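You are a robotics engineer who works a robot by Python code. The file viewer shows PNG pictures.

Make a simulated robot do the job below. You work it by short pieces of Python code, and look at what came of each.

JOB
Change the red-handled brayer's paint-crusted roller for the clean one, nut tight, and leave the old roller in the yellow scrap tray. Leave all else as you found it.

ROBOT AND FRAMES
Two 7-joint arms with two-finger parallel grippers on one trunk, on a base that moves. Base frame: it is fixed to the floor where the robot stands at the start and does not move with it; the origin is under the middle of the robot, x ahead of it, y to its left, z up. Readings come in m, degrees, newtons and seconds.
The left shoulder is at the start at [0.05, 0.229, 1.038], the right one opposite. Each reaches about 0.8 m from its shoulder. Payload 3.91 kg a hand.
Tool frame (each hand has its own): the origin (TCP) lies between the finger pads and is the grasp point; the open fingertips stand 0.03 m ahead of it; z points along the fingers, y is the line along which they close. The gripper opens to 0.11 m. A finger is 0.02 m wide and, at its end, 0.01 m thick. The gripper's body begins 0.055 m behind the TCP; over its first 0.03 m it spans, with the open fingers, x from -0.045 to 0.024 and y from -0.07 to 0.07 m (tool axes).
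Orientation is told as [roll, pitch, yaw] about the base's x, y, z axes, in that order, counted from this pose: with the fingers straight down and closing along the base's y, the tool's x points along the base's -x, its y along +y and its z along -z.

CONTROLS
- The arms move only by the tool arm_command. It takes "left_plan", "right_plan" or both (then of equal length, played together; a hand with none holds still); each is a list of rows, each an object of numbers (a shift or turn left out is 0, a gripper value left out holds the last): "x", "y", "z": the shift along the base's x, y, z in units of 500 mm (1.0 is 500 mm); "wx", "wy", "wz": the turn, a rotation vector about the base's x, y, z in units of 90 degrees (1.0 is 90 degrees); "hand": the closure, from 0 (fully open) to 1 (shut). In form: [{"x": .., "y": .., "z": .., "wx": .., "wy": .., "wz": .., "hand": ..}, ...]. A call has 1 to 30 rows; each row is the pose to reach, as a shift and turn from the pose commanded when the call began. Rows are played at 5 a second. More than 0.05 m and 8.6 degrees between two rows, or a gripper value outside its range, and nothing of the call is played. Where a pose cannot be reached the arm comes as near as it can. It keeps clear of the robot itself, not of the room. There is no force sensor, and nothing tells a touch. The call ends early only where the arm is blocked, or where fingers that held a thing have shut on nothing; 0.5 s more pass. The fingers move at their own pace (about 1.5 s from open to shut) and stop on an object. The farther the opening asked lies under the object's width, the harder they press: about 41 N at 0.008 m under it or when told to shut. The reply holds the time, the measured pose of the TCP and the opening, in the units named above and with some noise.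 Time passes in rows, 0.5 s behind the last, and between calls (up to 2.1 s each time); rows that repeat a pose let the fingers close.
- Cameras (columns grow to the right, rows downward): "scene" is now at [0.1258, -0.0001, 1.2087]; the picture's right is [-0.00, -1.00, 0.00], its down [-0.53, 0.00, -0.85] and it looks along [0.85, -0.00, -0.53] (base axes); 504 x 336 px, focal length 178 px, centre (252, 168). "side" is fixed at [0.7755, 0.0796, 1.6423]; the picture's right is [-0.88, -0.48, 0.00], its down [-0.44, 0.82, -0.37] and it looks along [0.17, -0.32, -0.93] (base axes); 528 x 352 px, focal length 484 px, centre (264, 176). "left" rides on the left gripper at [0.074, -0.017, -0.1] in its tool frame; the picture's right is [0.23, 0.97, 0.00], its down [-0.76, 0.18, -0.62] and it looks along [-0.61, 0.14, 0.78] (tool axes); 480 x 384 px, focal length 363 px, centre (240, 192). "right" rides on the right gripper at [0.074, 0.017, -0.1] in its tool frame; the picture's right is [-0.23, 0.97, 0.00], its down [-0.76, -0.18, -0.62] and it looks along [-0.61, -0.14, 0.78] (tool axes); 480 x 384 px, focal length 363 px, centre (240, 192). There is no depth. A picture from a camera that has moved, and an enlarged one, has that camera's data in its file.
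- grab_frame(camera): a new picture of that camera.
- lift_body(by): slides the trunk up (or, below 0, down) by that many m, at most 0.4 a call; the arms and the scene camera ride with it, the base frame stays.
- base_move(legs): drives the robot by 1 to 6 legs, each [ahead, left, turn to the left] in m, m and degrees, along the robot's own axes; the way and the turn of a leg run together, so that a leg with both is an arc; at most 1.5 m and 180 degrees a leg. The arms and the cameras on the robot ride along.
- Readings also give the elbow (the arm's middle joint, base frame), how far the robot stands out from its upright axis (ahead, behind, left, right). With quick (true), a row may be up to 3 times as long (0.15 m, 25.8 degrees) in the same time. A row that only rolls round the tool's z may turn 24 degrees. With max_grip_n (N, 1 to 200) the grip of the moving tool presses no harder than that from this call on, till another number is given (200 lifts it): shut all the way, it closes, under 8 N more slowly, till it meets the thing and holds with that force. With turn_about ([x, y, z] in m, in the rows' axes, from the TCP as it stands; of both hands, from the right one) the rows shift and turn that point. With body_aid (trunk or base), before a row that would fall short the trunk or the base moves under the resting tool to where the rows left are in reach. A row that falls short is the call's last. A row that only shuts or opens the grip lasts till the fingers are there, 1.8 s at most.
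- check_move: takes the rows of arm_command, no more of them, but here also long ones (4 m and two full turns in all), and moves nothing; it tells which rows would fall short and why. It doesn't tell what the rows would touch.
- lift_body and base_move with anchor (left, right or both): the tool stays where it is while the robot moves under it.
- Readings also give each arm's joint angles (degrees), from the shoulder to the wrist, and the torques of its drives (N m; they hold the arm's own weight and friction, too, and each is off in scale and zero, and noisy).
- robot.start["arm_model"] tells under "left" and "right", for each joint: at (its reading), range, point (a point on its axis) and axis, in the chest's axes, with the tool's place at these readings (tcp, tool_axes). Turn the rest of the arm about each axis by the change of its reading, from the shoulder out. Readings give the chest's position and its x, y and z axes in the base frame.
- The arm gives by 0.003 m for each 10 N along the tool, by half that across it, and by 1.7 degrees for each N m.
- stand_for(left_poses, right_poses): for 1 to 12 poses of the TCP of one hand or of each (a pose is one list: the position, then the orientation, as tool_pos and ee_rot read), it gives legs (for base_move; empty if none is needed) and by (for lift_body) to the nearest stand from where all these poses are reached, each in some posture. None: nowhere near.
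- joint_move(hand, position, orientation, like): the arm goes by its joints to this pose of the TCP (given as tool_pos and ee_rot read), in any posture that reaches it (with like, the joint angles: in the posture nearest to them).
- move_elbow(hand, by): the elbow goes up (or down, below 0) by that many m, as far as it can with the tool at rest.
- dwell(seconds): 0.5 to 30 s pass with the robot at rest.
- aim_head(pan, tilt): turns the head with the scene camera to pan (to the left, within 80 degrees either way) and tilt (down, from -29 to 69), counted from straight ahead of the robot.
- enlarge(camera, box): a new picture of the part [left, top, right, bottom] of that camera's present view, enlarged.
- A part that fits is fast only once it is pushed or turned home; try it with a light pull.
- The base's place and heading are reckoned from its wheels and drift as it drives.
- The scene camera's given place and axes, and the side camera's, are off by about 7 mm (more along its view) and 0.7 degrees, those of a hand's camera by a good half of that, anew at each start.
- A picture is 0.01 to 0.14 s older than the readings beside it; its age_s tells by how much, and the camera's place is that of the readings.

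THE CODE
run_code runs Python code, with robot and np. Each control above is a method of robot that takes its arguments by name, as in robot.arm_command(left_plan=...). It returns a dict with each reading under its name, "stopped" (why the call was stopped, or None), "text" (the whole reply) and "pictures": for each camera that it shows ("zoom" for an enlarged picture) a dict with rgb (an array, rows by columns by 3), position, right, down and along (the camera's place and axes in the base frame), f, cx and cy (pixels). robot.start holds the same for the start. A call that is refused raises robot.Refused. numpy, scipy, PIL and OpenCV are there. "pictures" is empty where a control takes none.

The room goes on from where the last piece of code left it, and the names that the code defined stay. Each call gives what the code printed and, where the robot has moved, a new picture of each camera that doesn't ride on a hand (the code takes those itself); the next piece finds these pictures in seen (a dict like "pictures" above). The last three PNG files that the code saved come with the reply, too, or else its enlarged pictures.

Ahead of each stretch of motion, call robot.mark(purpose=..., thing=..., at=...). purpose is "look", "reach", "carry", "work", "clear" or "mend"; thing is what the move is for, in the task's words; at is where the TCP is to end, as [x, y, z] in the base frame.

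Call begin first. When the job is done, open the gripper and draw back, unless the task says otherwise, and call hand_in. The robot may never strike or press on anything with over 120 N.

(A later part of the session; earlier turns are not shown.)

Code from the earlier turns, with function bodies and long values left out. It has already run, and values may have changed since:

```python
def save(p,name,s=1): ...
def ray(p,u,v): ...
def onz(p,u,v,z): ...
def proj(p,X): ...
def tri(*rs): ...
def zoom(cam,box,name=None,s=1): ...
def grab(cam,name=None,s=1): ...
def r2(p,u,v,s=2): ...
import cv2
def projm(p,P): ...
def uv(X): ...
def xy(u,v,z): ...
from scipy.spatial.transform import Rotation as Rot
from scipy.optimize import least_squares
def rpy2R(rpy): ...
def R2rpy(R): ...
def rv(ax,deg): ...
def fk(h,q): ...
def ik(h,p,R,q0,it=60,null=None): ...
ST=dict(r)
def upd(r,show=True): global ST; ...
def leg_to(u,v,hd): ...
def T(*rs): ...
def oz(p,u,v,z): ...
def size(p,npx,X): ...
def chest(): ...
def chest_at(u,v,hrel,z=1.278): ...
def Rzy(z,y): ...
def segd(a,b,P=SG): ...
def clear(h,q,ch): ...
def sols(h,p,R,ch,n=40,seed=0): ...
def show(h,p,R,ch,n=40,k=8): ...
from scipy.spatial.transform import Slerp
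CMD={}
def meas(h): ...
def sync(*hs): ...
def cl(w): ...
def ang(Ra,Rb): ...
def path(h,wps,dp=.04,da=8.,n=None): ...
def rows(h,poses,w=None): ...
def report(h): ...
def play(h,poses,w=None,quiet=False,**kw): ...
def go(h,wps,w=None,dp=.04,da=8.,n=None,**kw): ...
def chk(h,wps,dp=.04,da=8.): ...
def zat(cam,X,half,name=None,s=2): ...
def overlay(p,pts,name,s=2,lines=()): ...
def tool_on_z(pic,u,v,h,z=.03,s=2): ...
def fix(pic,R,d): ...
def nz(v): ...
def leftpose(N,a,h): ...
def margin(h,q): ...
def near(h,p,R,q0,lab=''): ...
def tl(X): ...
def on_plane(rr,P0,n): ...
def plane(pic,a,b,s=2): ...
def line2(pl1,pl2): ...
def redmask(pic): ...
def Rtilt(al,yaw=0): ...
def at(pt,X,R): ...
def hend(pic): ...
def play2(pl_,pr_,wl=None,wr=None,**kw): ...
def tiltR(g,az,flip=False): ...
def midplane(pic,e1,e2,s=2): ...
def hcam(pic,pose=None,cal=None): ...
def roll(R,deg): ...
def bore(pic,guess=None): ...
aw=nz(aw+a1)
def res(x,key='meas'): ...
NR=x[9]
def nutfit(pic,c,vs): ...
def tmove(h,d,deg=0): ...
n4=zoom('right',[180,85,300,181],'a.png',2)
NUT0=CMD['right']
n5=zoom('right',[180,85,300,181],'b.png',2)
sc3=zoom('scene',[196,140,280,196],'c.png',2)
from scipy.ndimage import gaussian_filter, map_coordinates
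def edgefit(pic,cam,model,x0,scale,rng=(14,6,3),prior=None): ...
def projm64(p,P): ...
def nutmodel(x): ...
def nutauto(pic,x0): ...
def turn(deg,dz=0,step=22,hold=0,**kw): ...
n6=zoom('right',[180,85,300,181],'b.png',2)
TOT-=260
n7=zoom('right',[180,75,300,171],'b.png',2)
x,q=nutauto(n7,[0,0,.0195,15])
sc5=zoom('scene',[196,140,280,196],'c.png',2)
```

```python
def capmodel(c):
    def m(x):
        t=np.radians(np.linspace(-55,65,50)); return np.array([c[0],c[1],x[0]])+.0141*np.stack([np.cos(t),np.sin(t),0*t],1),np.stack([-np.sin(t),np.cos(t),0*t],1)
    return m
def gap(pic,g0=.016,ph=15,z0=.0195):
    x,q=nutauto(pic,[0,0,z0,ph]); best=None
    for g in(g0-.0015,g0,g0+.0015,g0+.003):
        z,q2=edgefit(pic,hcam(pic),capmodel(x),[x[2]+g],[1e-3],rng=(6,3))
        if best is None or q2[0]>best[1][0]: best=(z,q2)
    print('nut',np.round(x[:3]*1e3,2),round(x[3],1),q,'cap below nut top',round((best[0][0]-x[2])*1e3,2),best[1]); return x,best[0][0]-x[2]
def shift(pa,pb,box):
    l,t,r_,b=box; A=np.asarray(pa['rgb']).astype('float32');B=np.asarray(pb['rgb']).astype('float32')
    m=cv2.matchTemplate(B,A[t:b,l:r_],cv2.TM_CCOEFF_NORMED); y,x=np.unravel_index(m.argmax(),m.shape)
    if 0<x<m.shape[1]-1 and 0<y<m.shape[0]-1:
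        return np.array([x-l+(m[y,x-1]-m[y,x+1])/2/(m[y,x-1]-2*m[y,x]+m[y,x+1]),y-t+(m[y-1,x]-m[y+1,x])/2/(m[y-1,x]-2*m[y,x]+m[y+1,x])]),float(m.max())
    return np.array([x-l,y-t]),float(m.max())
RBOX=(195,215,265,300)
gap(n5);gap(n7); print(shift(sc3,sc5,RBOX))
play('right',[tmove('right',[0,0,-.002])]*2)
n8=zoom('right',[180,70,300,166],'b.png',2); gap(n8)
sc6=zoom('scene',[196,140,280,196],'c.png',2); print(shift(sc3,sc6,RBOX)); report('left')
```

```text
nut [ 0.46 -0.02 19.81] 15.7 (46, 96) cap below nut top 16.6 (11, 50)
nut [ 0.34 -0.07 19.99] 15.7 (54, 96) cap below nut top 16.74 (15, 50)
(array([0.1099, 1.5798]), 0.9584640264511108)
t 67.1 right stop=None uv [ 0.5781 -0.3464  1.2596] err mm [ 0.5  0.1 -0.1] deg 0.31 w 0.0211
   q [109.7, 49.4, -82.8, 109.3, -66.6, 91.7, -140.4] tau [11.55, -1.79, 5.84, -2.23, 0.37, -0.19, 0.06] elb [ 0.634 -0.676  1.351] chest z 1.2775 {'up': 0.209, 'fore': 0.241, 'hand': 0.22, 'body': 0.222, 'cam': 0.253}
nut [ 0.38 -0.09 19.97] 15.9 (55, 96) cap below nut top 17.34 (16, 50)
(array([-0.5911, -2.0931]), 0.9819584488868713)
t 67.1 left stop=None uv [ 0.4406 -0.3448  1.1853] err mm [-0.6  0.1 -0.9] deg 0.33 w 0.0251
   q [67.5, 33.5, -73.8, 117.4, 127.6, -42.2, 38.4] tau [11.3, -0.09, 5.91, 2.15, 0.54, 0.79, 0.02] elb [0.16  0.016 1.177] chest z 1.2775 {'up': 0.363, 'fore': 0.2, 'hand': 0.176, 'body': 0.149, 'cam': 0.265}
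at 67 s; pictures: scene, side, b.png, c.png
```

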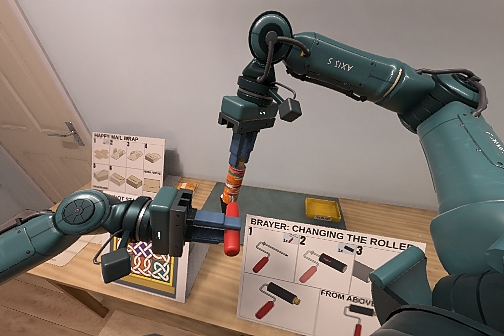

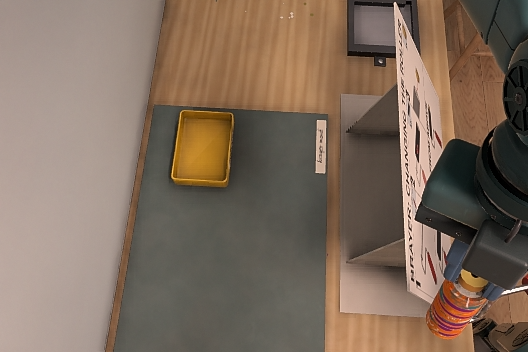

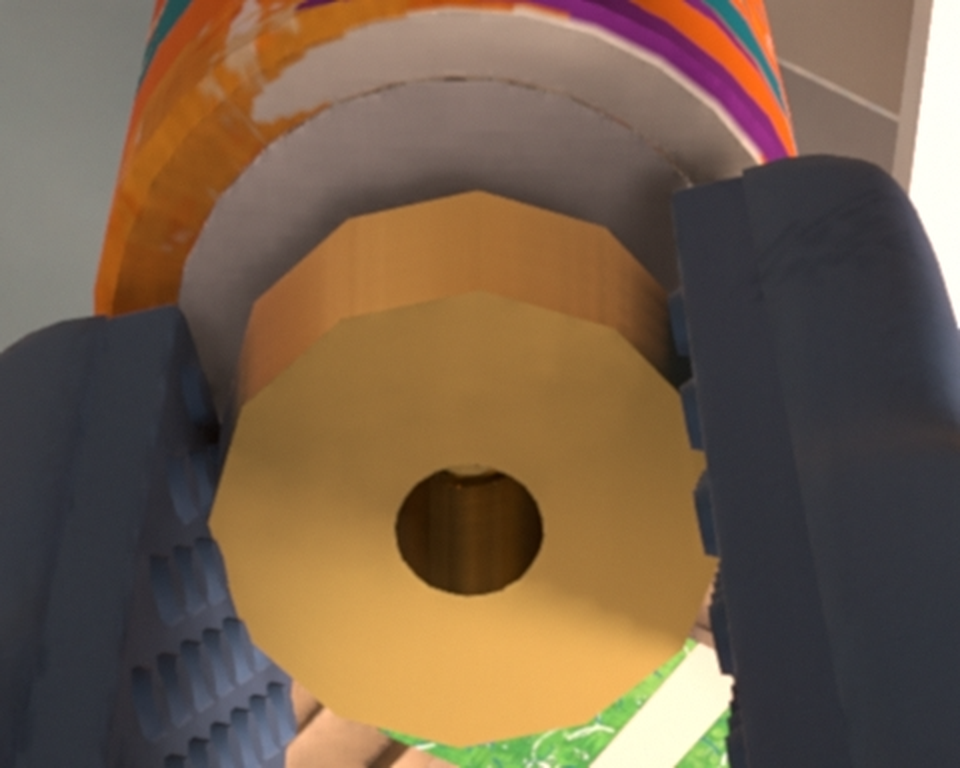

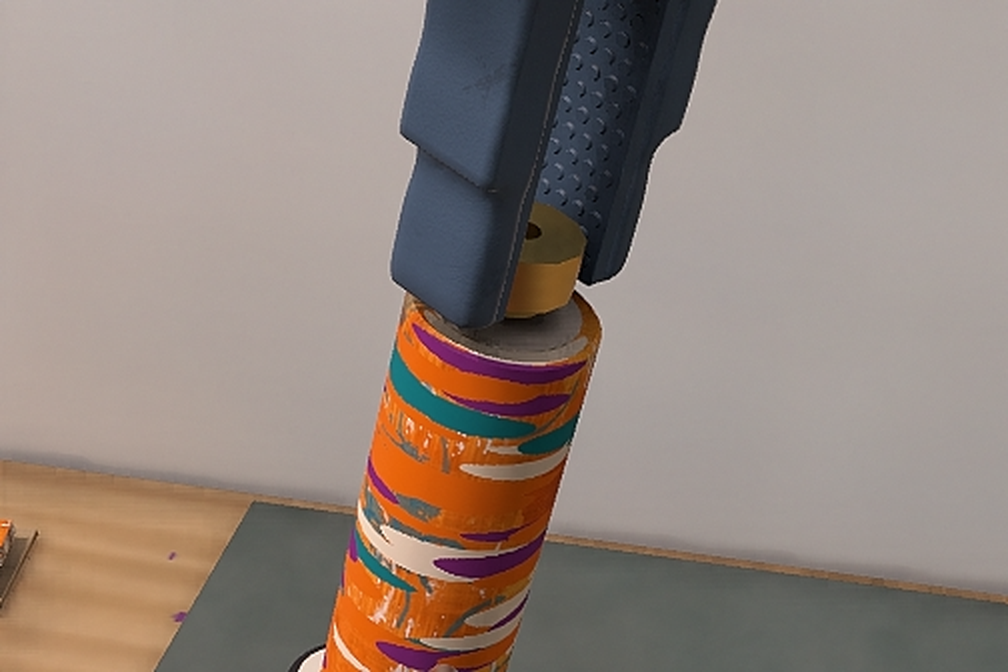

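```python
def turn(deg,dz=0,step=23,w=None,quiet=False,**kw):
    p,R=CMD['right']; n=int(np.ceil(abs(deg)/step)); ks=([0] if w is not None else [])+list(range(1,n+1)); rw=[]
    for k in ks:
        d=R[:,2]*dz*k/n/.5; a=R[:,2]*deg*k/n/90
        row=dict(x=float(d[0]),y=float(d[1]),z=float(d[2]),wx=float(a[0]),wy=float(a[1]),wz=float(a[2]))
        if w is not None: row['hand']=cl(w)
        rw.append(row)
    r=robot.arm_command(right_plan=rw,**kw); upd(r,False); CMD['right']=(p+R[:,2]*dz,roll(R,deg))
    if not quiet: report('right')
    if r['stopped'] or 'short' in r['text']: print(r['text']); raise RuntimeError('turn ended early')
    return r
def rise(): return float((CMD['right'][0]-NUT0[0])@aw)
def capline(pic):
    a=np.asarray(pic['rgb']).astype(float)[:,220:245].mean((1,2)); return a
LOG=[]
def look():
    n=zoom('right',[180,65,300,161],'b.png',2); sc=zoom('scene',[196,140,280,196],'c.png',2)
    x,q=nutauto(n,[0,0,.019,15]); LOG.append((TOT,n,sc))
    print('TOT',TOT,'rise',round(rise()*1e3,2),'nut',np.round(x[:3]*1e3,2),round(x[3],1),q,'roller shift px',shift(sc3,sc,RBOX),'handle',hend(grab('left')))
    return x
turn(330,dz=.0032,w=.032); look()
turn(-330,dz=-.0035,w=0); TOT-=330; look()
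```

```text
t 71.0 right stop=None uv [ 0.5782 -0.3457  1.2568] err mm [0.9 0.3 0.2] deg 0.19 w 0.032
   q [147.8, 40.5, -132.1, 109.2, -43.2, 67.5, 172.6] tau [8.92, -2.74, 4.78, -4.07, 0.15, -0.08, -0.01] elb [ 0.567 -0.687  1.476] chest z 1.2773 {'up': 0.265, 'fore': 0.324, 'hand': 0.218, 'body': 0.224, 'cam': 0.24}
TOT -300 rise -0.0 nut [ 0.29  0.74 17.85] 15.6 (45, 96) roller shift px (array([-0.2971, -2.033 ]), 0.9829456806182861) handle (np.float64(47.44), np.float64(268.15))
t 75.1 right stop=None uv [ 0.5786 -0.3471  1.2597] err mm [ 1.2 -0.3 -0.3] deg 0.54 w 0.0212
   q [111.0, 49.3, -84.4, 109.2, -66.0, 91.2, -140.7] tau [12.12, -0.41, 6.98, -2.82, -0.1, -0.54, 0.17] elb [ 0.632 -0.676  1.358] chest z 1.2778 {'up': 0.212, 'fore': 0.245, 'hand': 0.22, 'body': 0.222, 'cam': 0.254}
TOT -630 rise 3.5 nut [ 0.16 -0.07 17.83] 15.3 (38, 96) roller shift px (array([-0.6828, -4.7348]), 0.9551628828048706) handle (np.float64(47.51), np.float64(268.13))
at 75 s; pictures: scene, side, b.png, c.png
```

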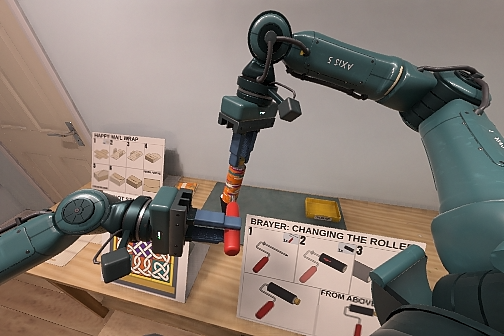

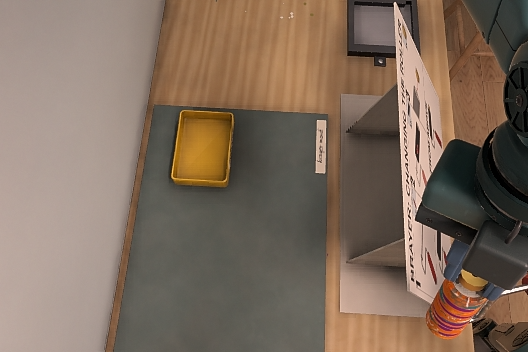

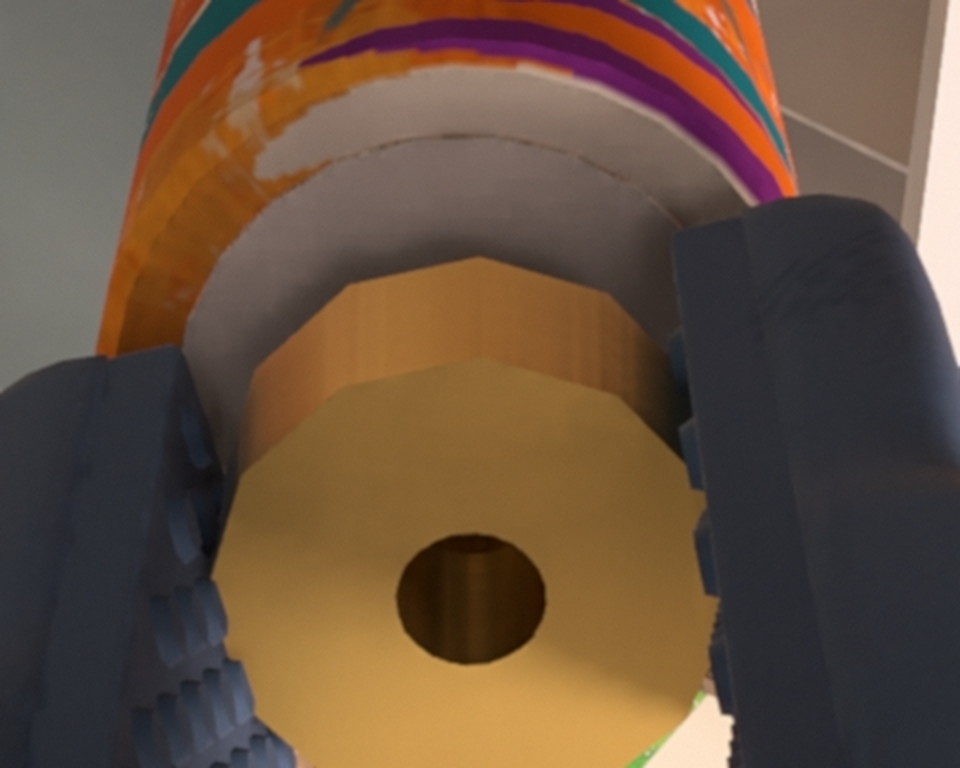

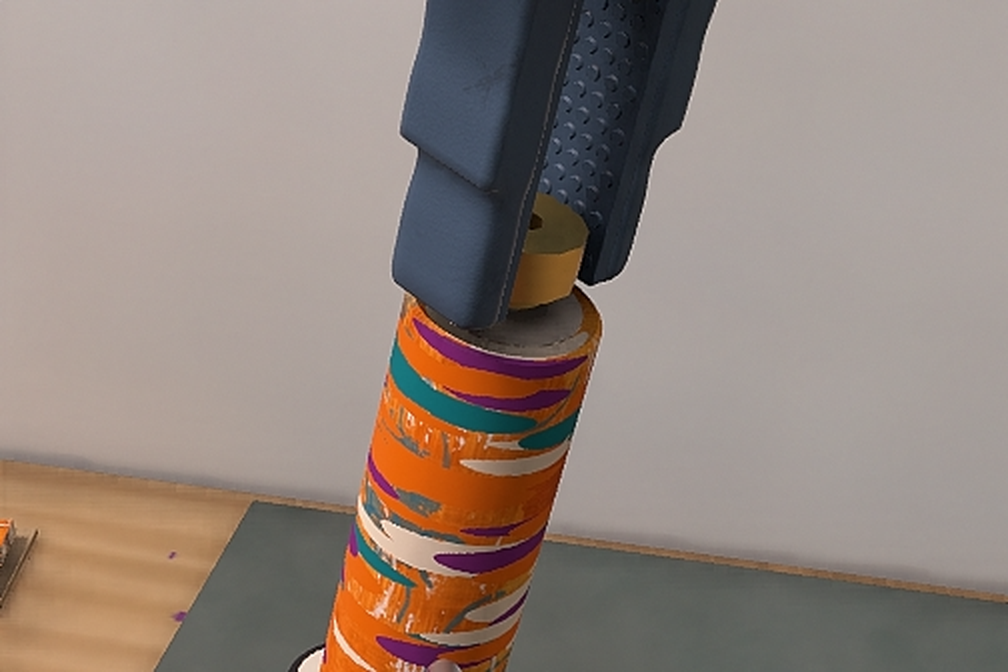

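```python
nref=LOG[-1][1]; xref=nutauto(nref,[0,0,.019,15])[0]
def gapmm(n,x):
    s,qq=shift(nref,n,(130,12,350,72)); cam=hcam(n)
    def zz(dy,xn):
        o,d=ray(cam,228,67+dy); return (o+d*(xn[0]+.0139-o[0])/d[0])[2]-xn[2]
    return 1e3*(zz(s[1],x)-zz(0,xref)),qq
gprev=0
for k in range(2):
    turn(330,dz=.0009,w=.032,quiet=True); x=look()
    turn(-330,dz=-.0022,w=0); TOT-=330; x=look()
    g,qq=gapmm(LOG[-1][1],x); print('GAP',round(g,2),'step',round(g-gprev,2),qq)
    st=g-gprev; gprev=g
    if not .55<st<1.3 or qq<.8: break
```

```text
TOT -630 rise 2.6 nut [ 0.62  0.22 20.  ] 15.1 (51, 96) roller shift px (array([-0.0526, -1.1349]), 0.984257161617279) handle (np.float64(46.14), np.float64(268.86))
t 82.9 right stop=None uv [ 0.5781 -0.3476  1.2604] err mm [ 0.7 -0.7 -0.9] deg 0.22 w 0.0214
   q [110.2, 49.4, -83.1, 109.1, -66.2, 91.8, -140.5] tau [11.44, -1.92, 6.03, -2.26, 0.4, -0.19, 0.01] elb [ 0.634 -0.676  1.354] chest z 1.2774 {'up': 0.21, 'fore': 0.242, 'hand': 0.222, 'body': 0.223, 'cam': 0.255}
TOT -960 rise 4.8 nut [ 0.67 -0.1  19.97] 15.3 (44, 96) roller shift px (array([ 0.3744, -2.196 ]), 0.9788246154785156) handle (np.float64(45.88), np.float64(269.0))
GAP -0.58 step -0.58 0.7485982775688171
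at 83 s; pictures: scene, side, b.png, c.png
```

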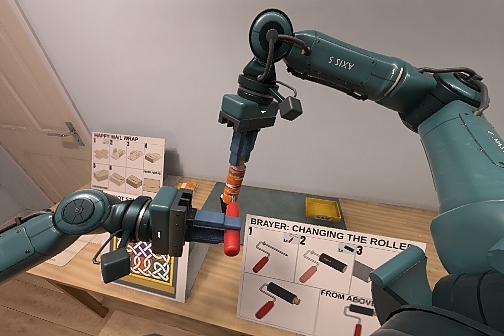

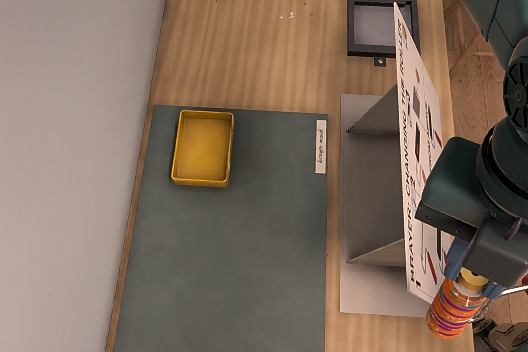

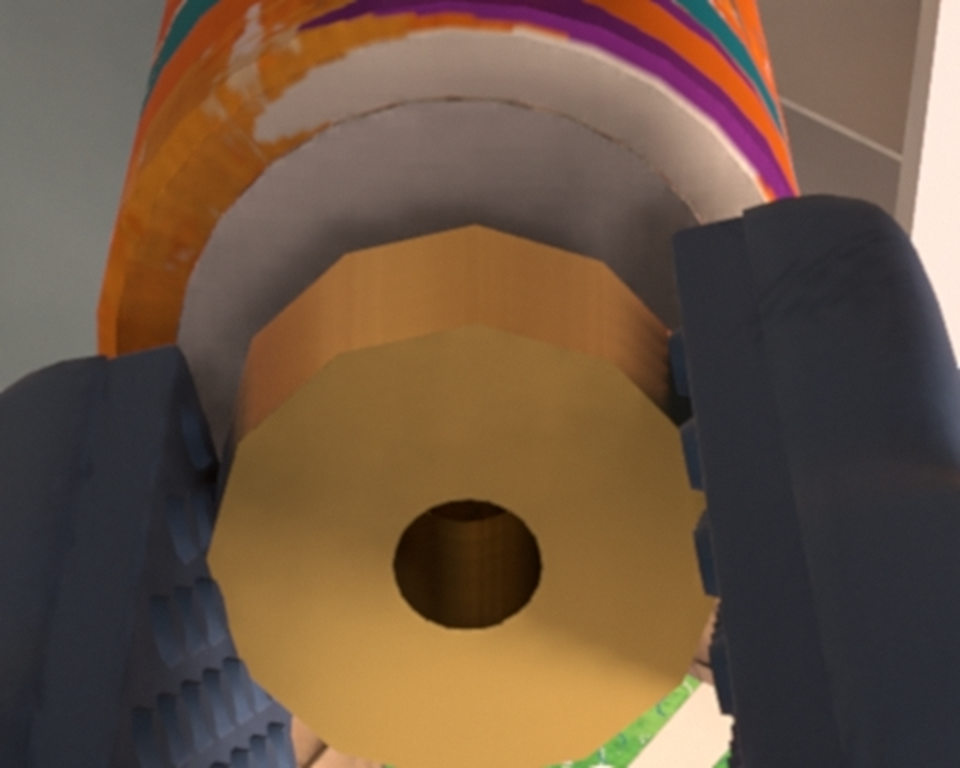

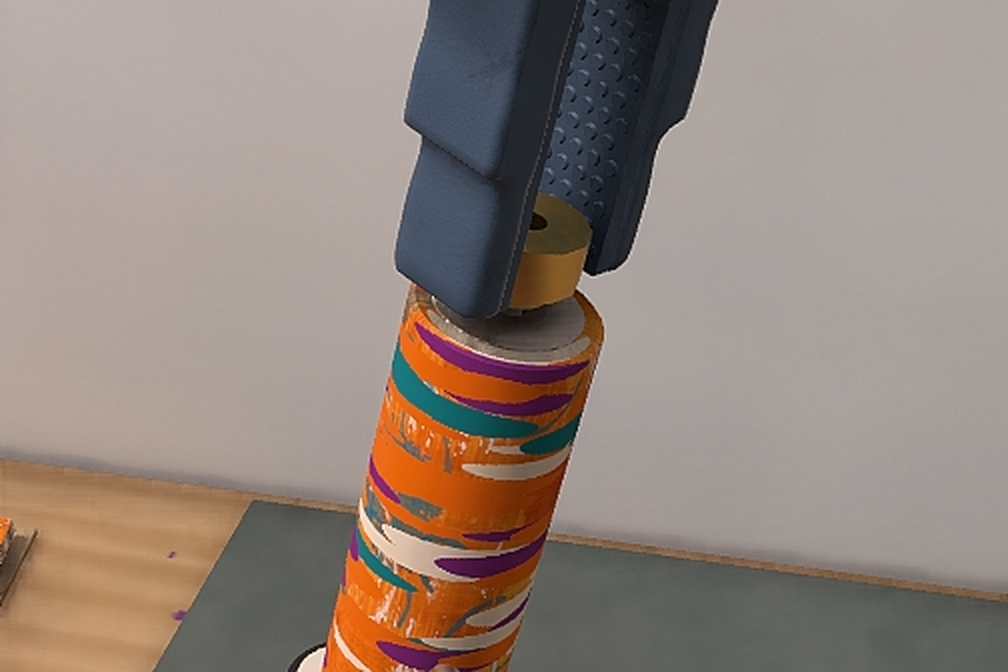

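```python
def gapmm(n,x):
    s,qq=shift(nref,n,(115,42,200,112)); cam=hcam(n)
    a=gaussian_filter(np.asarray(n['rgb']).astype(float),(.6,2,0)); sat=(a[...,0]-a[...,2])[:100,222:236].mean(1); k=np.argmin(np.diff(sat)); d_=-np.diff(sat)[max(k-2,0):k+3]; row=(np.arange(max(k-2,0),k+3)*d_).sum()/d_.sum()+1
    o,d=ray(cam,229,row); g=(o+d*(x[0]+.0175-o[0])/d[0])[2]-x[2]
    return 1e3*g,row
for T_,n,sc in LOG[1::2]: print(T_,gapmm(n,nutauto(n,[0,0,.019,15])[0]))
print(-300,gapmm(n8,nutauto(n8,[0,0,.019,15])[0]))
def look():
    n=zoom('right',[180,58,300,154],'b.png',2); sc=zoom('scene',[196,140,280,196],'c.png',2); nn=zoom('right',[180,85,300,181])
    x,q=nutauto(nn,[0,0,.019,15]); LOG.append((TOT,n,sc))
    print('TOT',TOT,'rise',round(rise()*1e3,2),'nut',np.round(x[:3]*1e3,2),round(x[3],1),q,'roller shift px',shift(sc3,sc,RBOX),'handle',hend(grab('left')))
    return x
turn(330,dz=.002,w=.032,quiet=True); x=look()
turn(-330,dz=-.003,w=0); TOT-=330; x=look(); print(gapmm(LOG[-1][1],x))
```

```text
-630 (np.float64(22.20622433212881), np.float64(8.988176254093979))
-960 (np.float64(17.264484984740793), np.float64(14.000044907482698))
-300 (np.float64(15.572178284803321), np.float64(3.874951526308757))
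TOT -960 rise 2.8 nut [ 0.97 -0.37 19.29] 14.7 (53, 96) roller shift px (array([ 0.1737, -1.1314]), 0.9885837435722351) handle (np.float64(46.99), np.float64(268.26))
t 90.7 right stop=None uv [ 0.5785 -0.3468  1.2619] err mm [ 0.5  0.3 -0.3] deg 0.48 w 0.0212
   q [111.0, 49.3, -83.7, 109.0, -65.9, 91.8, -140.8] tau [10.63, -1.22, 6.63, -1.51, 0.45, -0.44, 0.06] elb [ 0.633 -0.676  1.356] chest z 1.2771 {'up': 0.211, 'fore': 0.245, 'hand': 0.223, 'body': 0.225, 'cam': 0.257}
TOT -1290 rise 5.8 nut [ 0.79 -0.08 19.76] 15.2 (57, 96) roller shift px (array([ 0.3846, -3.8359]), 0.9638171792030334) handle (np.float64(46.88), np.float64(268.53))
(np.float64(24.14132988485093), np.float64(15.796908938270168))
at 91 s; pictures: scene, side, b.png, c.png
```

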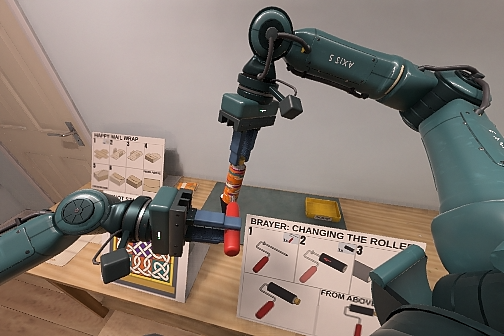

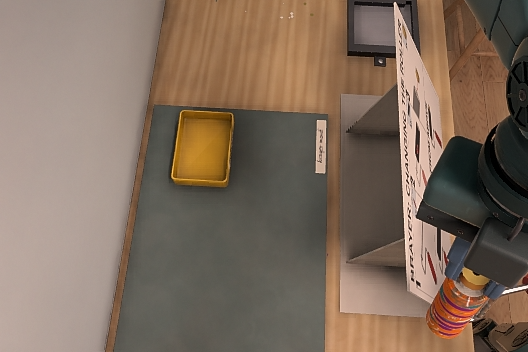

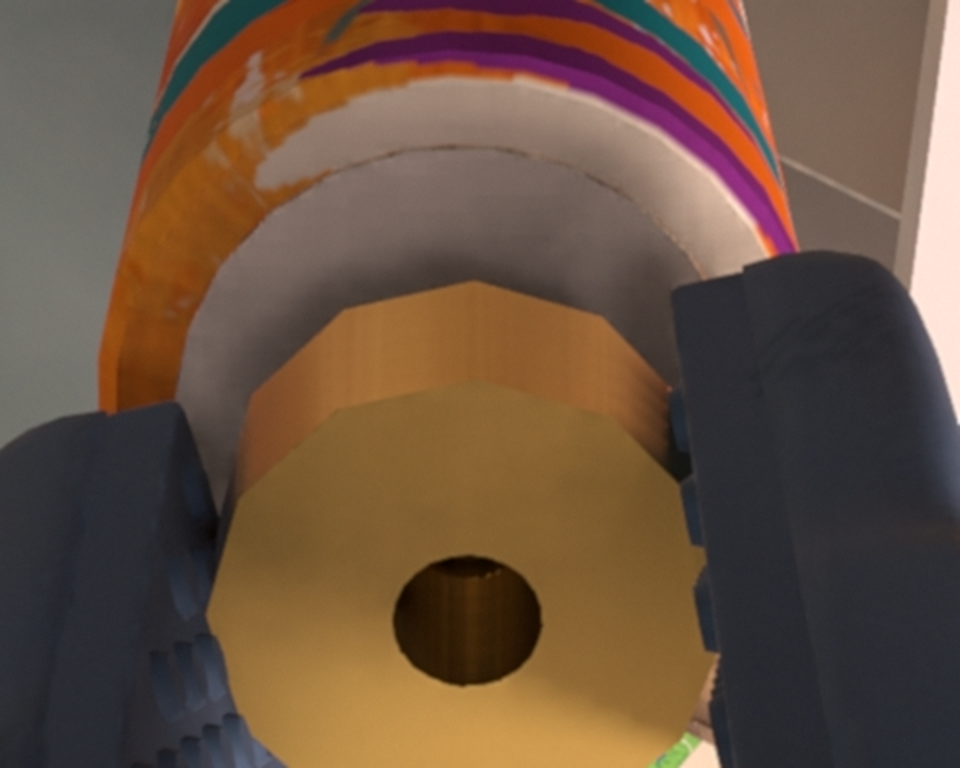

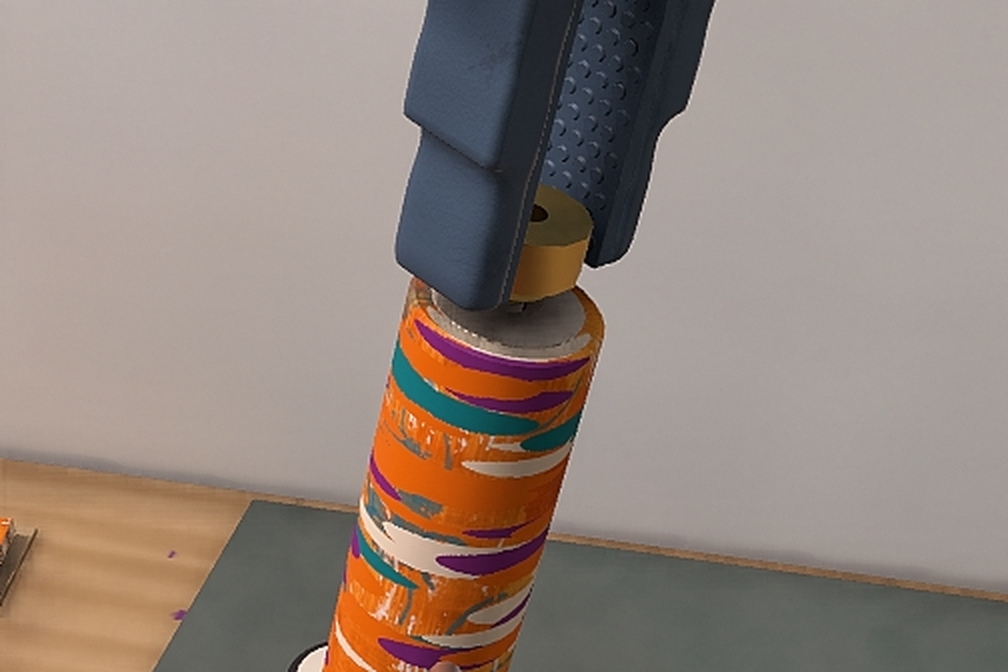

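```python
for k in range(2):
    turn(330,dz=.0022,w=.032,quiet=True); x0=look(); s0=shift(sc3,LOG[-1][2],RBOX)[0]
    if abs(x0[0])>.002 or abs(x0[1])>.002 or not .017<x0[2]<.0215: print('off'); break
    turn(-330,dz=-.0032,w=0); TOT-=330; x=look(); s1=shift(sc3,LOG[-1][2],RBOX)[0]
    print('FOLLOW',s1-s0)
    if s1[1]-s0[1]>-1.6: break
```

```text
TOT -1290 rise 3.6 nut [ 0.87 -0.35 18.94] 14.6 (58, 96) roller shift px (array([-0.0698, -0.7425]), 0.9732307195663452) handle (np.float64(46.64), np.float64(268.43))
t 98.4 right stop=None uv [ 0.5789 -0.3472  1.2633] err mm [0.9 0.3 0.1] deg 0.19 w 0.0211
   q [110.3, 49.6, -82.8, 108.8, -65.9, 92.1, -140.9] tau [10.91, -1.03, 6.16, -2.05, 0.1, -0.33, 0.1] elb [ 0.634 -0.676  1.355] chest z 1.2774 {'up': 0.21, 'fore': 0.243, 'hand': 0.224, 'body': 0.226, 'cam': 0.257}
TOT -1620 rise 6.8 nut [ 0.   -0.1  19.63] 14.3 (65, 96) roller shift px (array([-1.0288, -1.8655]), 0.9832157492637634) handle (np.float64(46.64), np.float64(268.45))
FOLLOW [-0.959 -1.123]
at 98 s; pictures: scene, side, b.png, c.png
```

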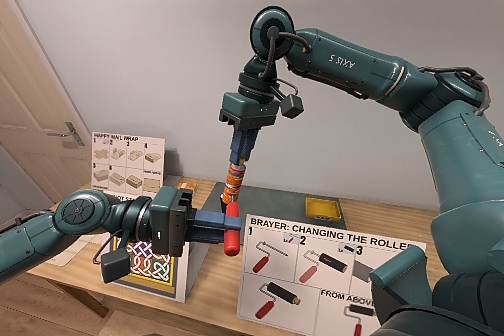

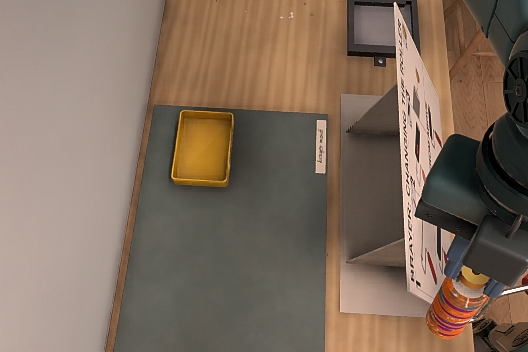

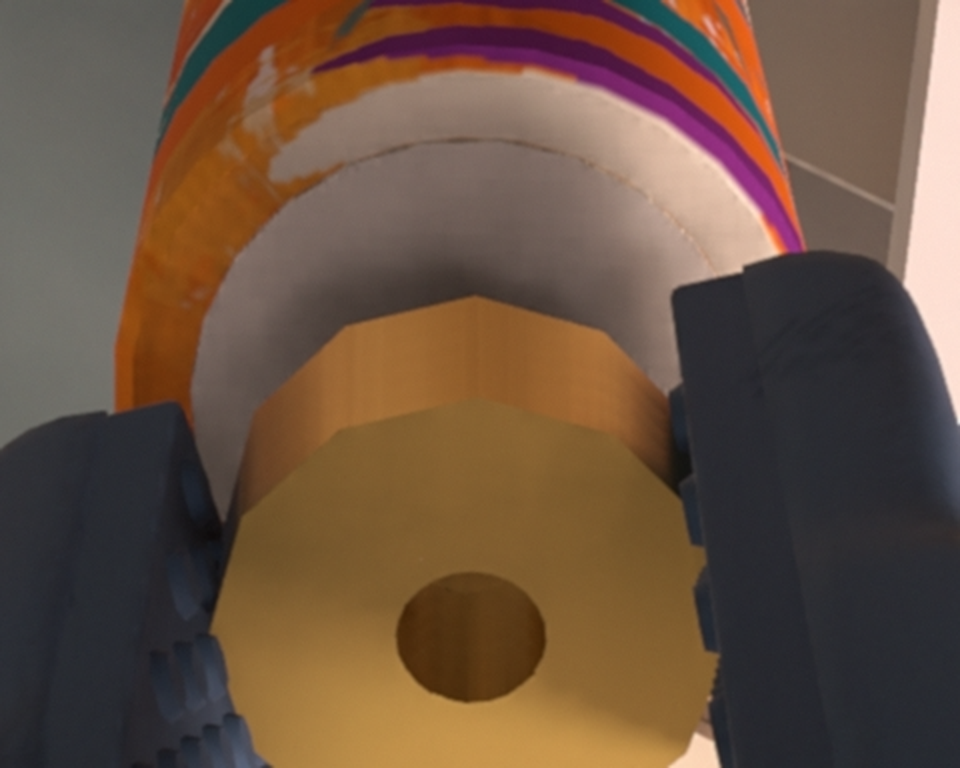

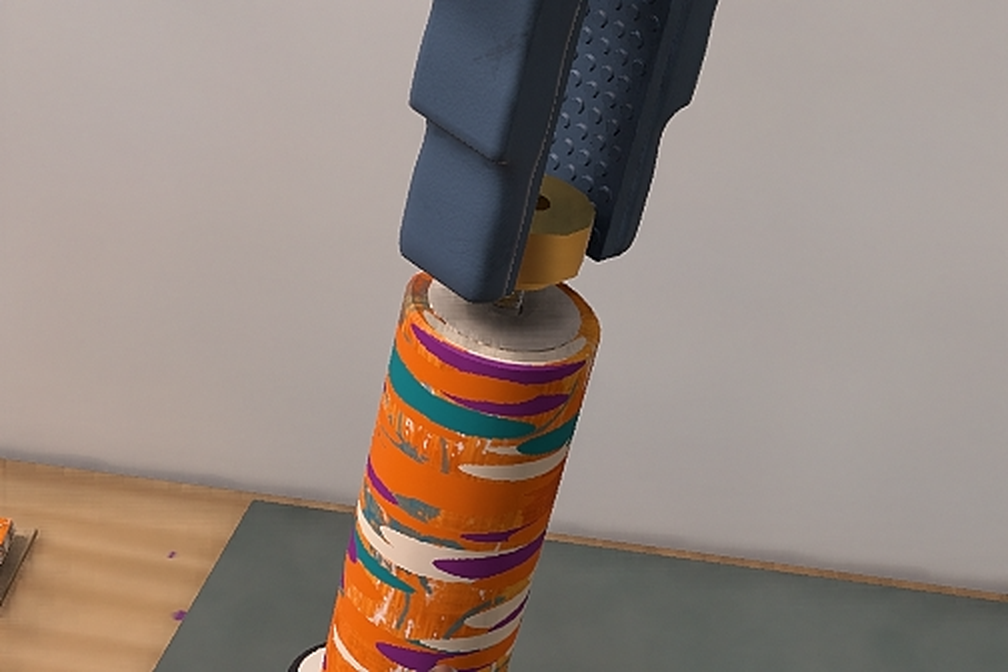

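```python
NUTF=CMD['right']
PN=xy(.765,-.49,.85)
robot.mark(purpose='carry',thing='nut',at=list(PN))
go('right',[tmove('right',[0,0,-.022])],n=4)
n9=zoom('right',[160,20,320,160],'b.png',2); sc7=zoom('scene',[216,135,264,180],'c.png',2); sd7=zoom('side',[420,235,528,320],'a.png',2)
print(shift(sc3,zoom('scene',[196,140,280,196]),RBOX))
RN=tiltR(0,150); print(uv(RN[:,0]),uv(CMD['right'][1][:,0]))
show('right',PN,RN,chest(),n=30,k=6)
```

```text
t 99.5 right stop=None uv [ 0.5813 -0.354   1.2855] err mm [ 1.6 -1.2  1. ] deg 0.23 w 0.0211
   q [112.2, 49.4, -81.3, 106.9, -64.0, 94.9, -141.0] tau [11.13, -1.42, 5.5, -2.2, 0.09, -0.23, 0.1] elb [ 0.632 -0.678  1.361] chest z 1.2774 {'up': 0.215, 'fore': 0.249, 'hand': 0.246, 'body': 0.248, 'cam': 0.279}
(array([-1.0894, -1.7286]), 0.9686628580093384)
[-0.866  0.5    0.   ] [-0.4778 -0.8645 -0.1558]
   [  21.   19.    5.   75. -164.   99. -122.] elb [ 0.5  -0.63  1.01] {'up': -0.011, 'fore': -0.042, 'hand': 0.143, 'body': 0.158, 'cam': 0.096}
   [ 36. -10.  49.  75. -33. -94.  25.] elb [ 0.46 -0.47  1.04] {'up': 0.03, 'fore': -0.042, 'hand': 0.143, 'body': 0.158, 'cam': 0.096}
   [ 39. -13.  55.  75. -38. -92.  21.] elb [ 0.47 -0.46  1.05] {'up': 0.035, 'fore': -0.039, 'hand': 0.143, 'body': 0.158, 'cam': 0.096}
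   [  28.   43.  -32.   75. -130.   85. -100.] elb [ 0.56 -0.71  1.08] {'up': -0.029, 'fore': -0.042, 'hand': 0.143, 'body': 0.158, 'cam': 0.096}
   [  85.   49. -131.   75.  -80.   46.  -89.] elb [ 0.64 -0.67  1.25] {'up': 0.129, 'fore': 0.097, 'hand': 0.143, 'body': 0.158, 'cam': 0.096}
   [  93.   43. -147.   75.  -67.   38.  -92.] elb [ 0.65 -0.64  1.27] {'up': 0.15, 'fore': 0.105, 'hand': 0.143, 'body': 0.158, 'cam': 0.096}
at 100 s; pictures: scene, side, b.png, c.png, a.png
```

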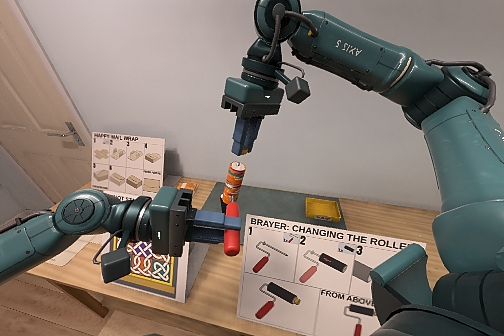

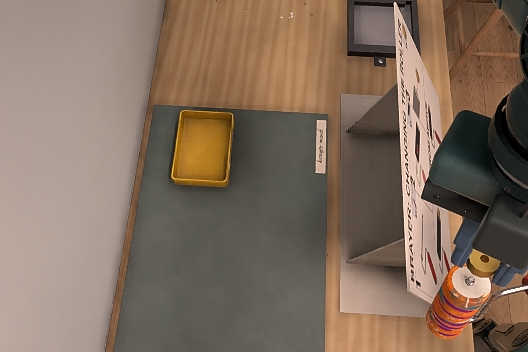

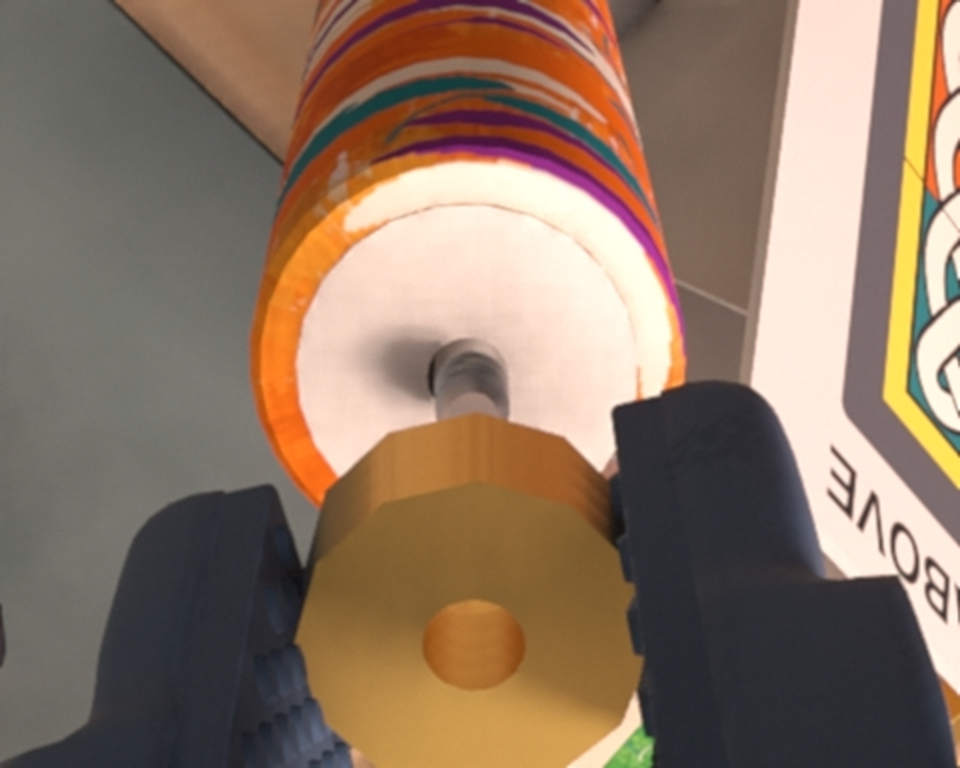

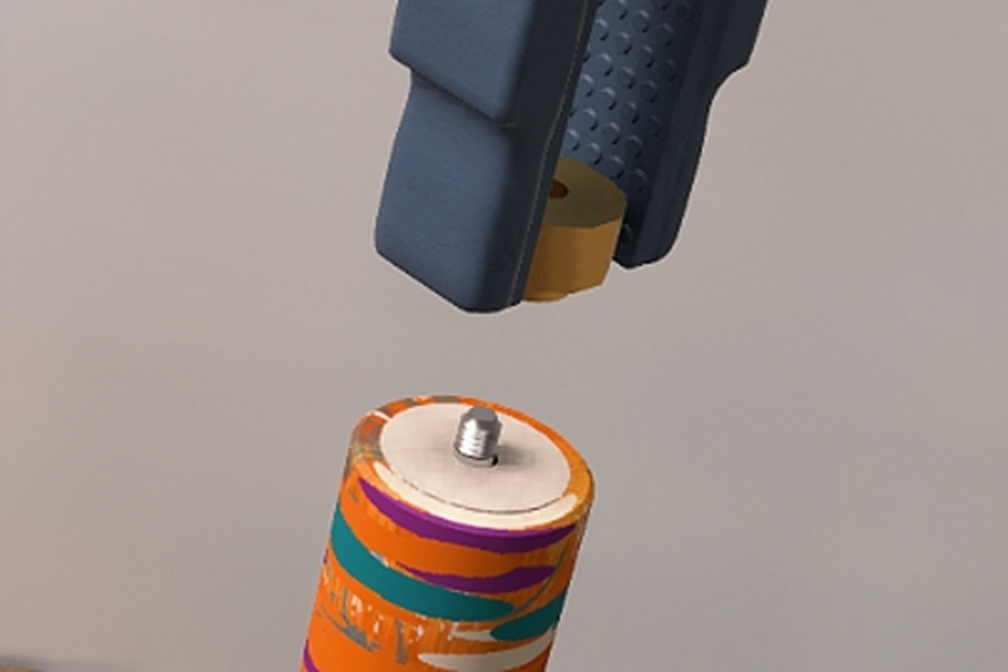

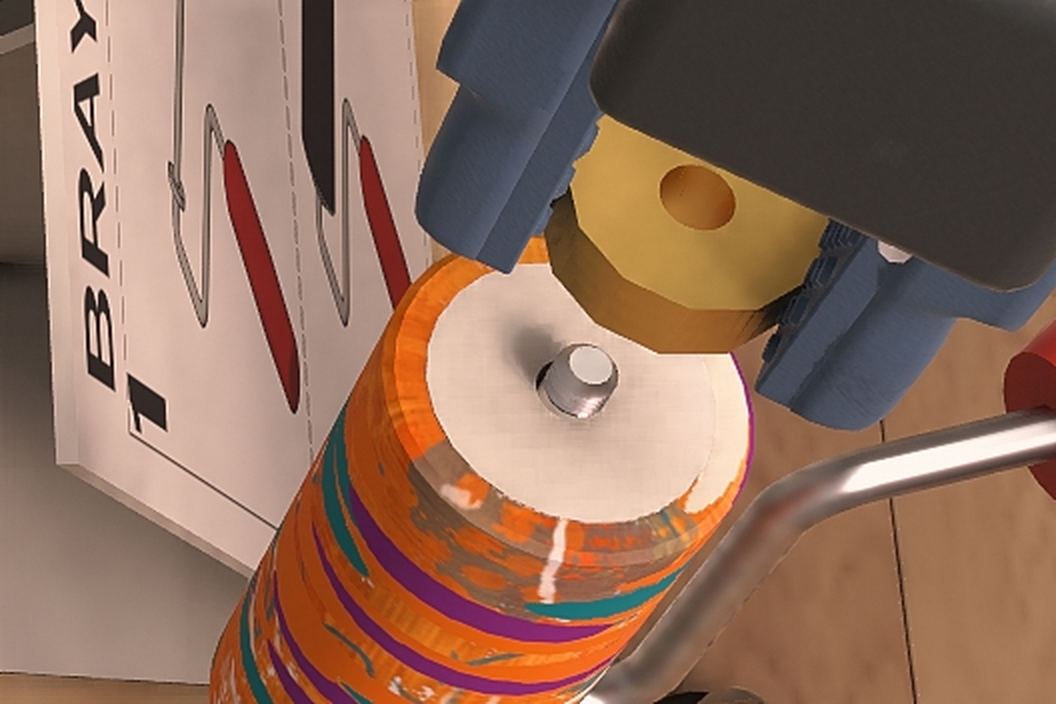

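```python
NUTUP=CMD['right']
wps=[(xy(.70,-.43,1.25),Slerp([0,1],Rot.from_matrix([NUTUP[1],RN]))(.55).as_matrix()),(xy(.765,-.49,1.06),RN)]
t=chk('right',wps,dp=.04)
if 'every row' in t: go('right',wps,dp=.04)
R10=grab('right','a.png',2)
```

```text
15 rows: every row is in reach
t 103.0 right stop=None uv [ 0.7658 -0.4888  1.0589] err mm [ 0.2  1.5 -1.1] deg 0.32 w 0.0211
   q [97.2, 65.3, -104.4, 93.2, -87.6, 81.8, -85.3] tau [10.71, -1.16, 6.47, -0.91, 0.03, -0.02, -0.03] elb [ 0.619 -0.751  1.29 ] chest z 1.2769 {'up': 0.166, 'fore': 0.176, 'hand': 0.152, 'body': 0.141, 'cam': 0.122}
at 103 s; pictures: scene, side, a.png
```

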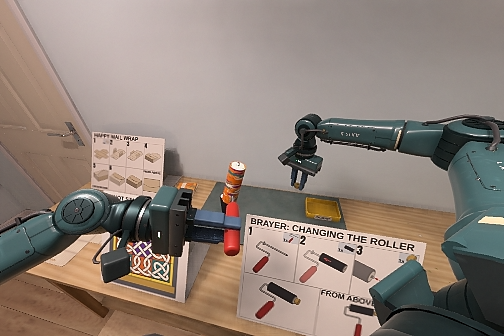

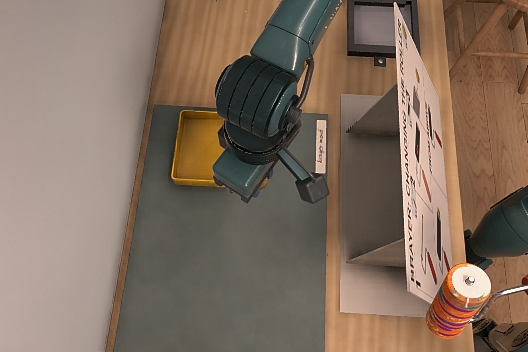

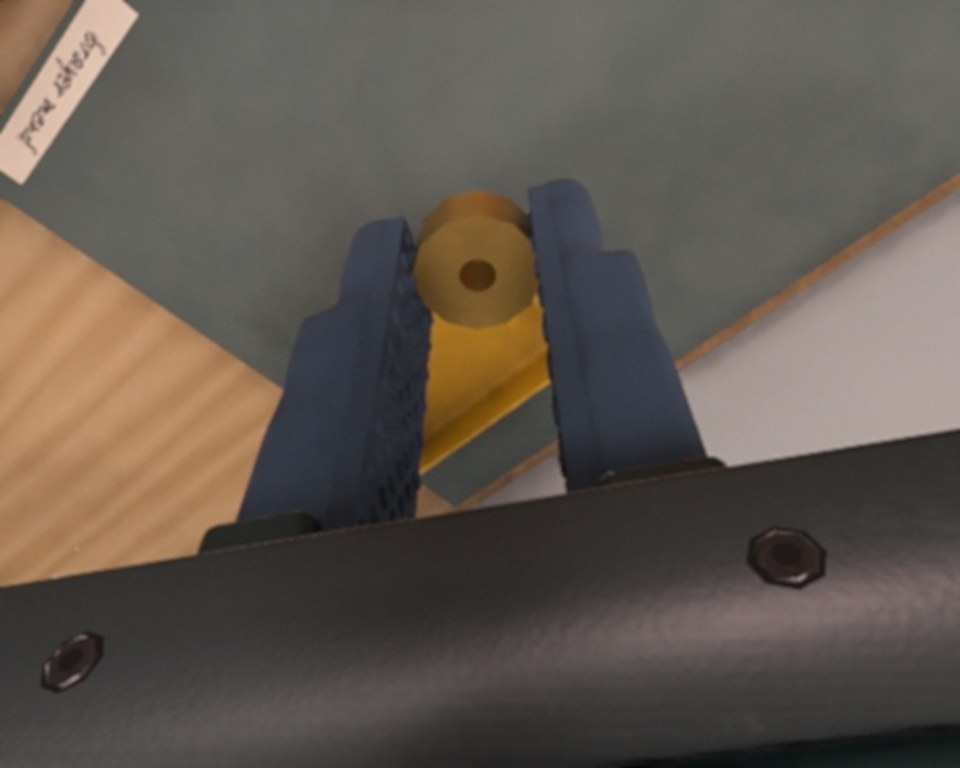

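```python
go('right',[(xy(.765,-.49,.849),RN)],dp=.028)
R11=grab('right','a.png',2)
zat('side',xy(.765,-.49,.82),40,'b.png');
```

```text
t 105.0 right stop=None uv [ 0.7655 -0.4904  0.8483] err mm [ 0.6 -0.1 -0.7] deg 0.22 w 0.0211
   q [73.2, 53.8, -110.3, 75.9, -92.3, 54.8, -87.9] tau [11.72, 2.12, 5.06, -0.01, -0.1, -0.04, 0.14] elb [ 0.633 -0.699  1.214] chest z 1.2775 {'up': 0.099, 'fore': 0.082, 'hand': 0.141, 'body': 0.157, 'cam': 0.095}
at 105 s; pictures: scene, side, a.png, b.png
```

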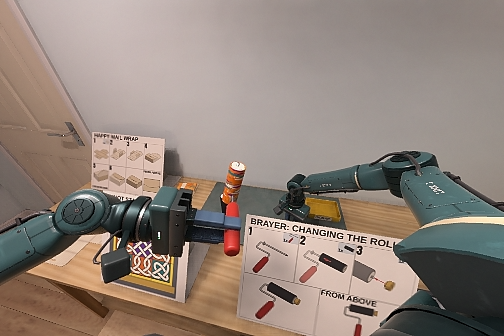

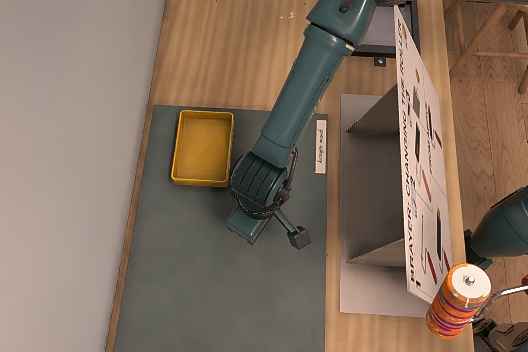

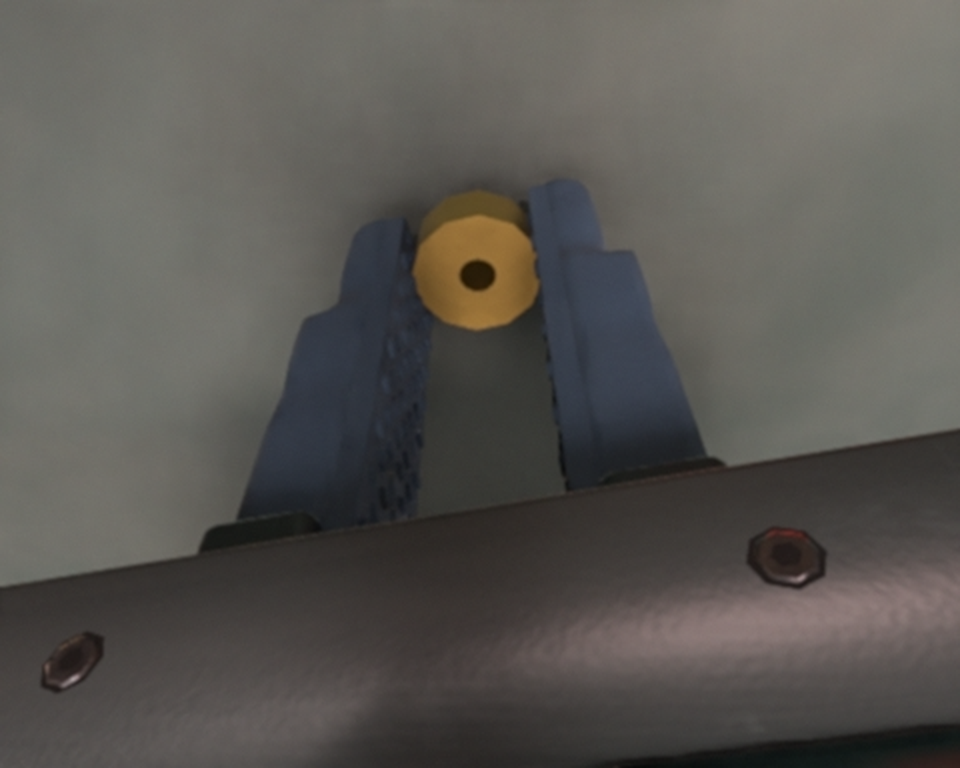

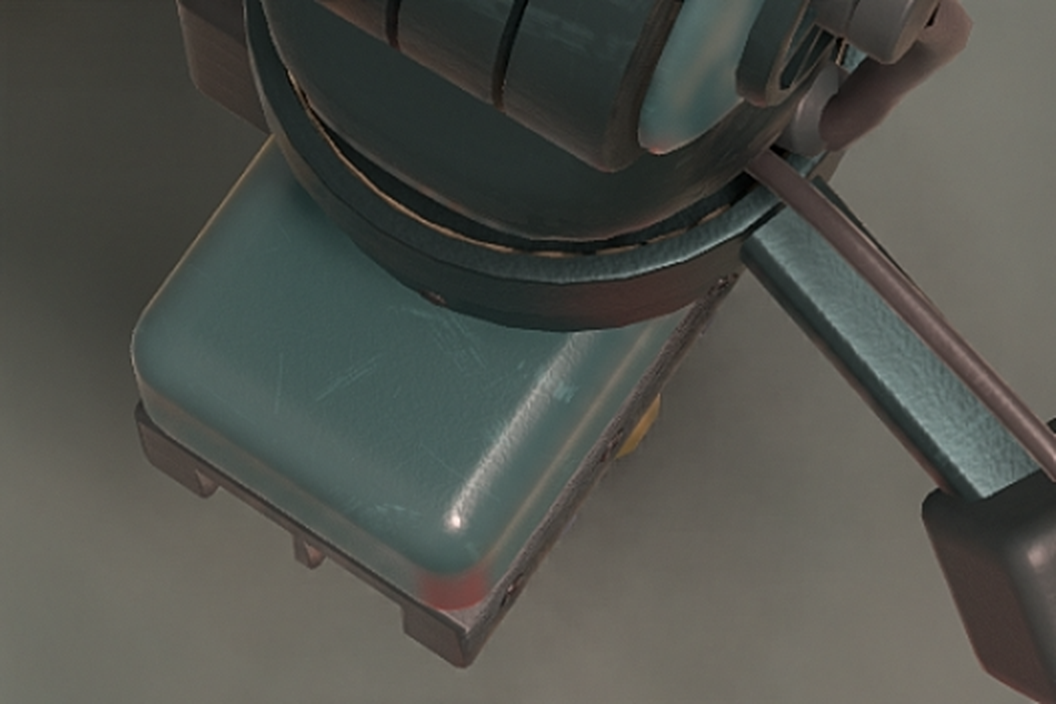

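```python
SIG=np.array([.4,.4,.35,.35,.15,.15,.05])
def force(h,tau0):
    t,R,pts,axs=fk(h,ST[h+'_joint angles']); J=np.cross(axs,t+R[:,2]*.03-pts); d=np.array(ST[h+'_joint torques'])-tau0
    return -chest()[1]@np.linalg.lstsq(J/SIG[:,None],d/SIG,rcond=None)[0]
def tau(h): return np.array(ST[h+'_joint torques'])
t0=tau('right'); w0=zoom('scene',[270,170,330,215])
for dz in(.005,.002,.002):
    play('right',[tmove('right',[0,0,dz*.6]),tmove('right',[0,0,dz])]); F=force('right',t0); print('F',F,shift(w0,zoom('scene',[270,170,330,215]),(150,60,260,200)))
    if F[2]>3: break
nn=zoom('right',[180,85,300,181],'a.png',2); x,q=nutauto(nn,[0,0,.0195,15]); print(x[:3]*1e3,x[3],q)
```

```text
t 105.7 right stop=None uv [ 0.7646 -0.4906  0.8441] err mm [-0.1 -0.7  0.1] deg 0.32 w 0.0211
   q [72.5, 53.2, -110.2, 75.1, -92.2, 54.2, -88.2] tau [12.16, 2.53, 5.28, -0.67, -0.06, -0.1, 0.16] elb [ 0.631 -0.696  1.212] chest z 1.2775 {'up': 0.096, 'fore': 0.079, 'hand': 0.142, 'body': 0.154, 'cam': 0.093}
F [-0.7661 -0.0874 -0.6586] (array([-2.6886,  8.9301]), 0.9793370962142944)
t 106.5 right stop=None uv [ 0.7665 -0.4911  0.8419] err mm [ 1.8 -0.3 -0.1] deg 0.3 w 0.0211
   q [72.1, 53.0, -110.1, 74.3, -92.0, 54.0, -88.6] tau [12.59, 2.53, 4.24, -0.11, 0.05, -0.05, 0.15] elb [ 0.634 -0.693  1.21 ] chest z 1.2775 {'up': 0.095, 'fore': 0.079, 'hand': 0.144, 'body': 0.156, 'cam': 0.094}
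F [-0.0962  0.5523 -1.0345] (array([-2.1802, 10.6084]), 0.9627555012702942)
t 107.0 right stop=None uv [ 0.7662 -0.4913  0.8415] err mm [ 1.6 -0.6  1.5] deg 0.32 w 0.0211
   q [72.2, 53.0, -110.2, 74.5, -92.2, 53.9, -88.4] tau [10.51, 2.54, 4.0, 0.11, 0.2, 0.06, 0.13] elb [ 0.63  -0.696  1.209] chest z 1.2775 {'up': 0.095, 'fore': 0.079, 'hand': 0.143, 'body': 0.155, 'cam': 0.094}
F [0.62   0.9954 1.8726] (array([-2.6516, 12.171 ]), 0.9650286436080933)
[ 0.1083 -0.0796 19.4407] 14.700478399245911 (63, 96)
at 107 s; pictures: scene, side, a.png
```

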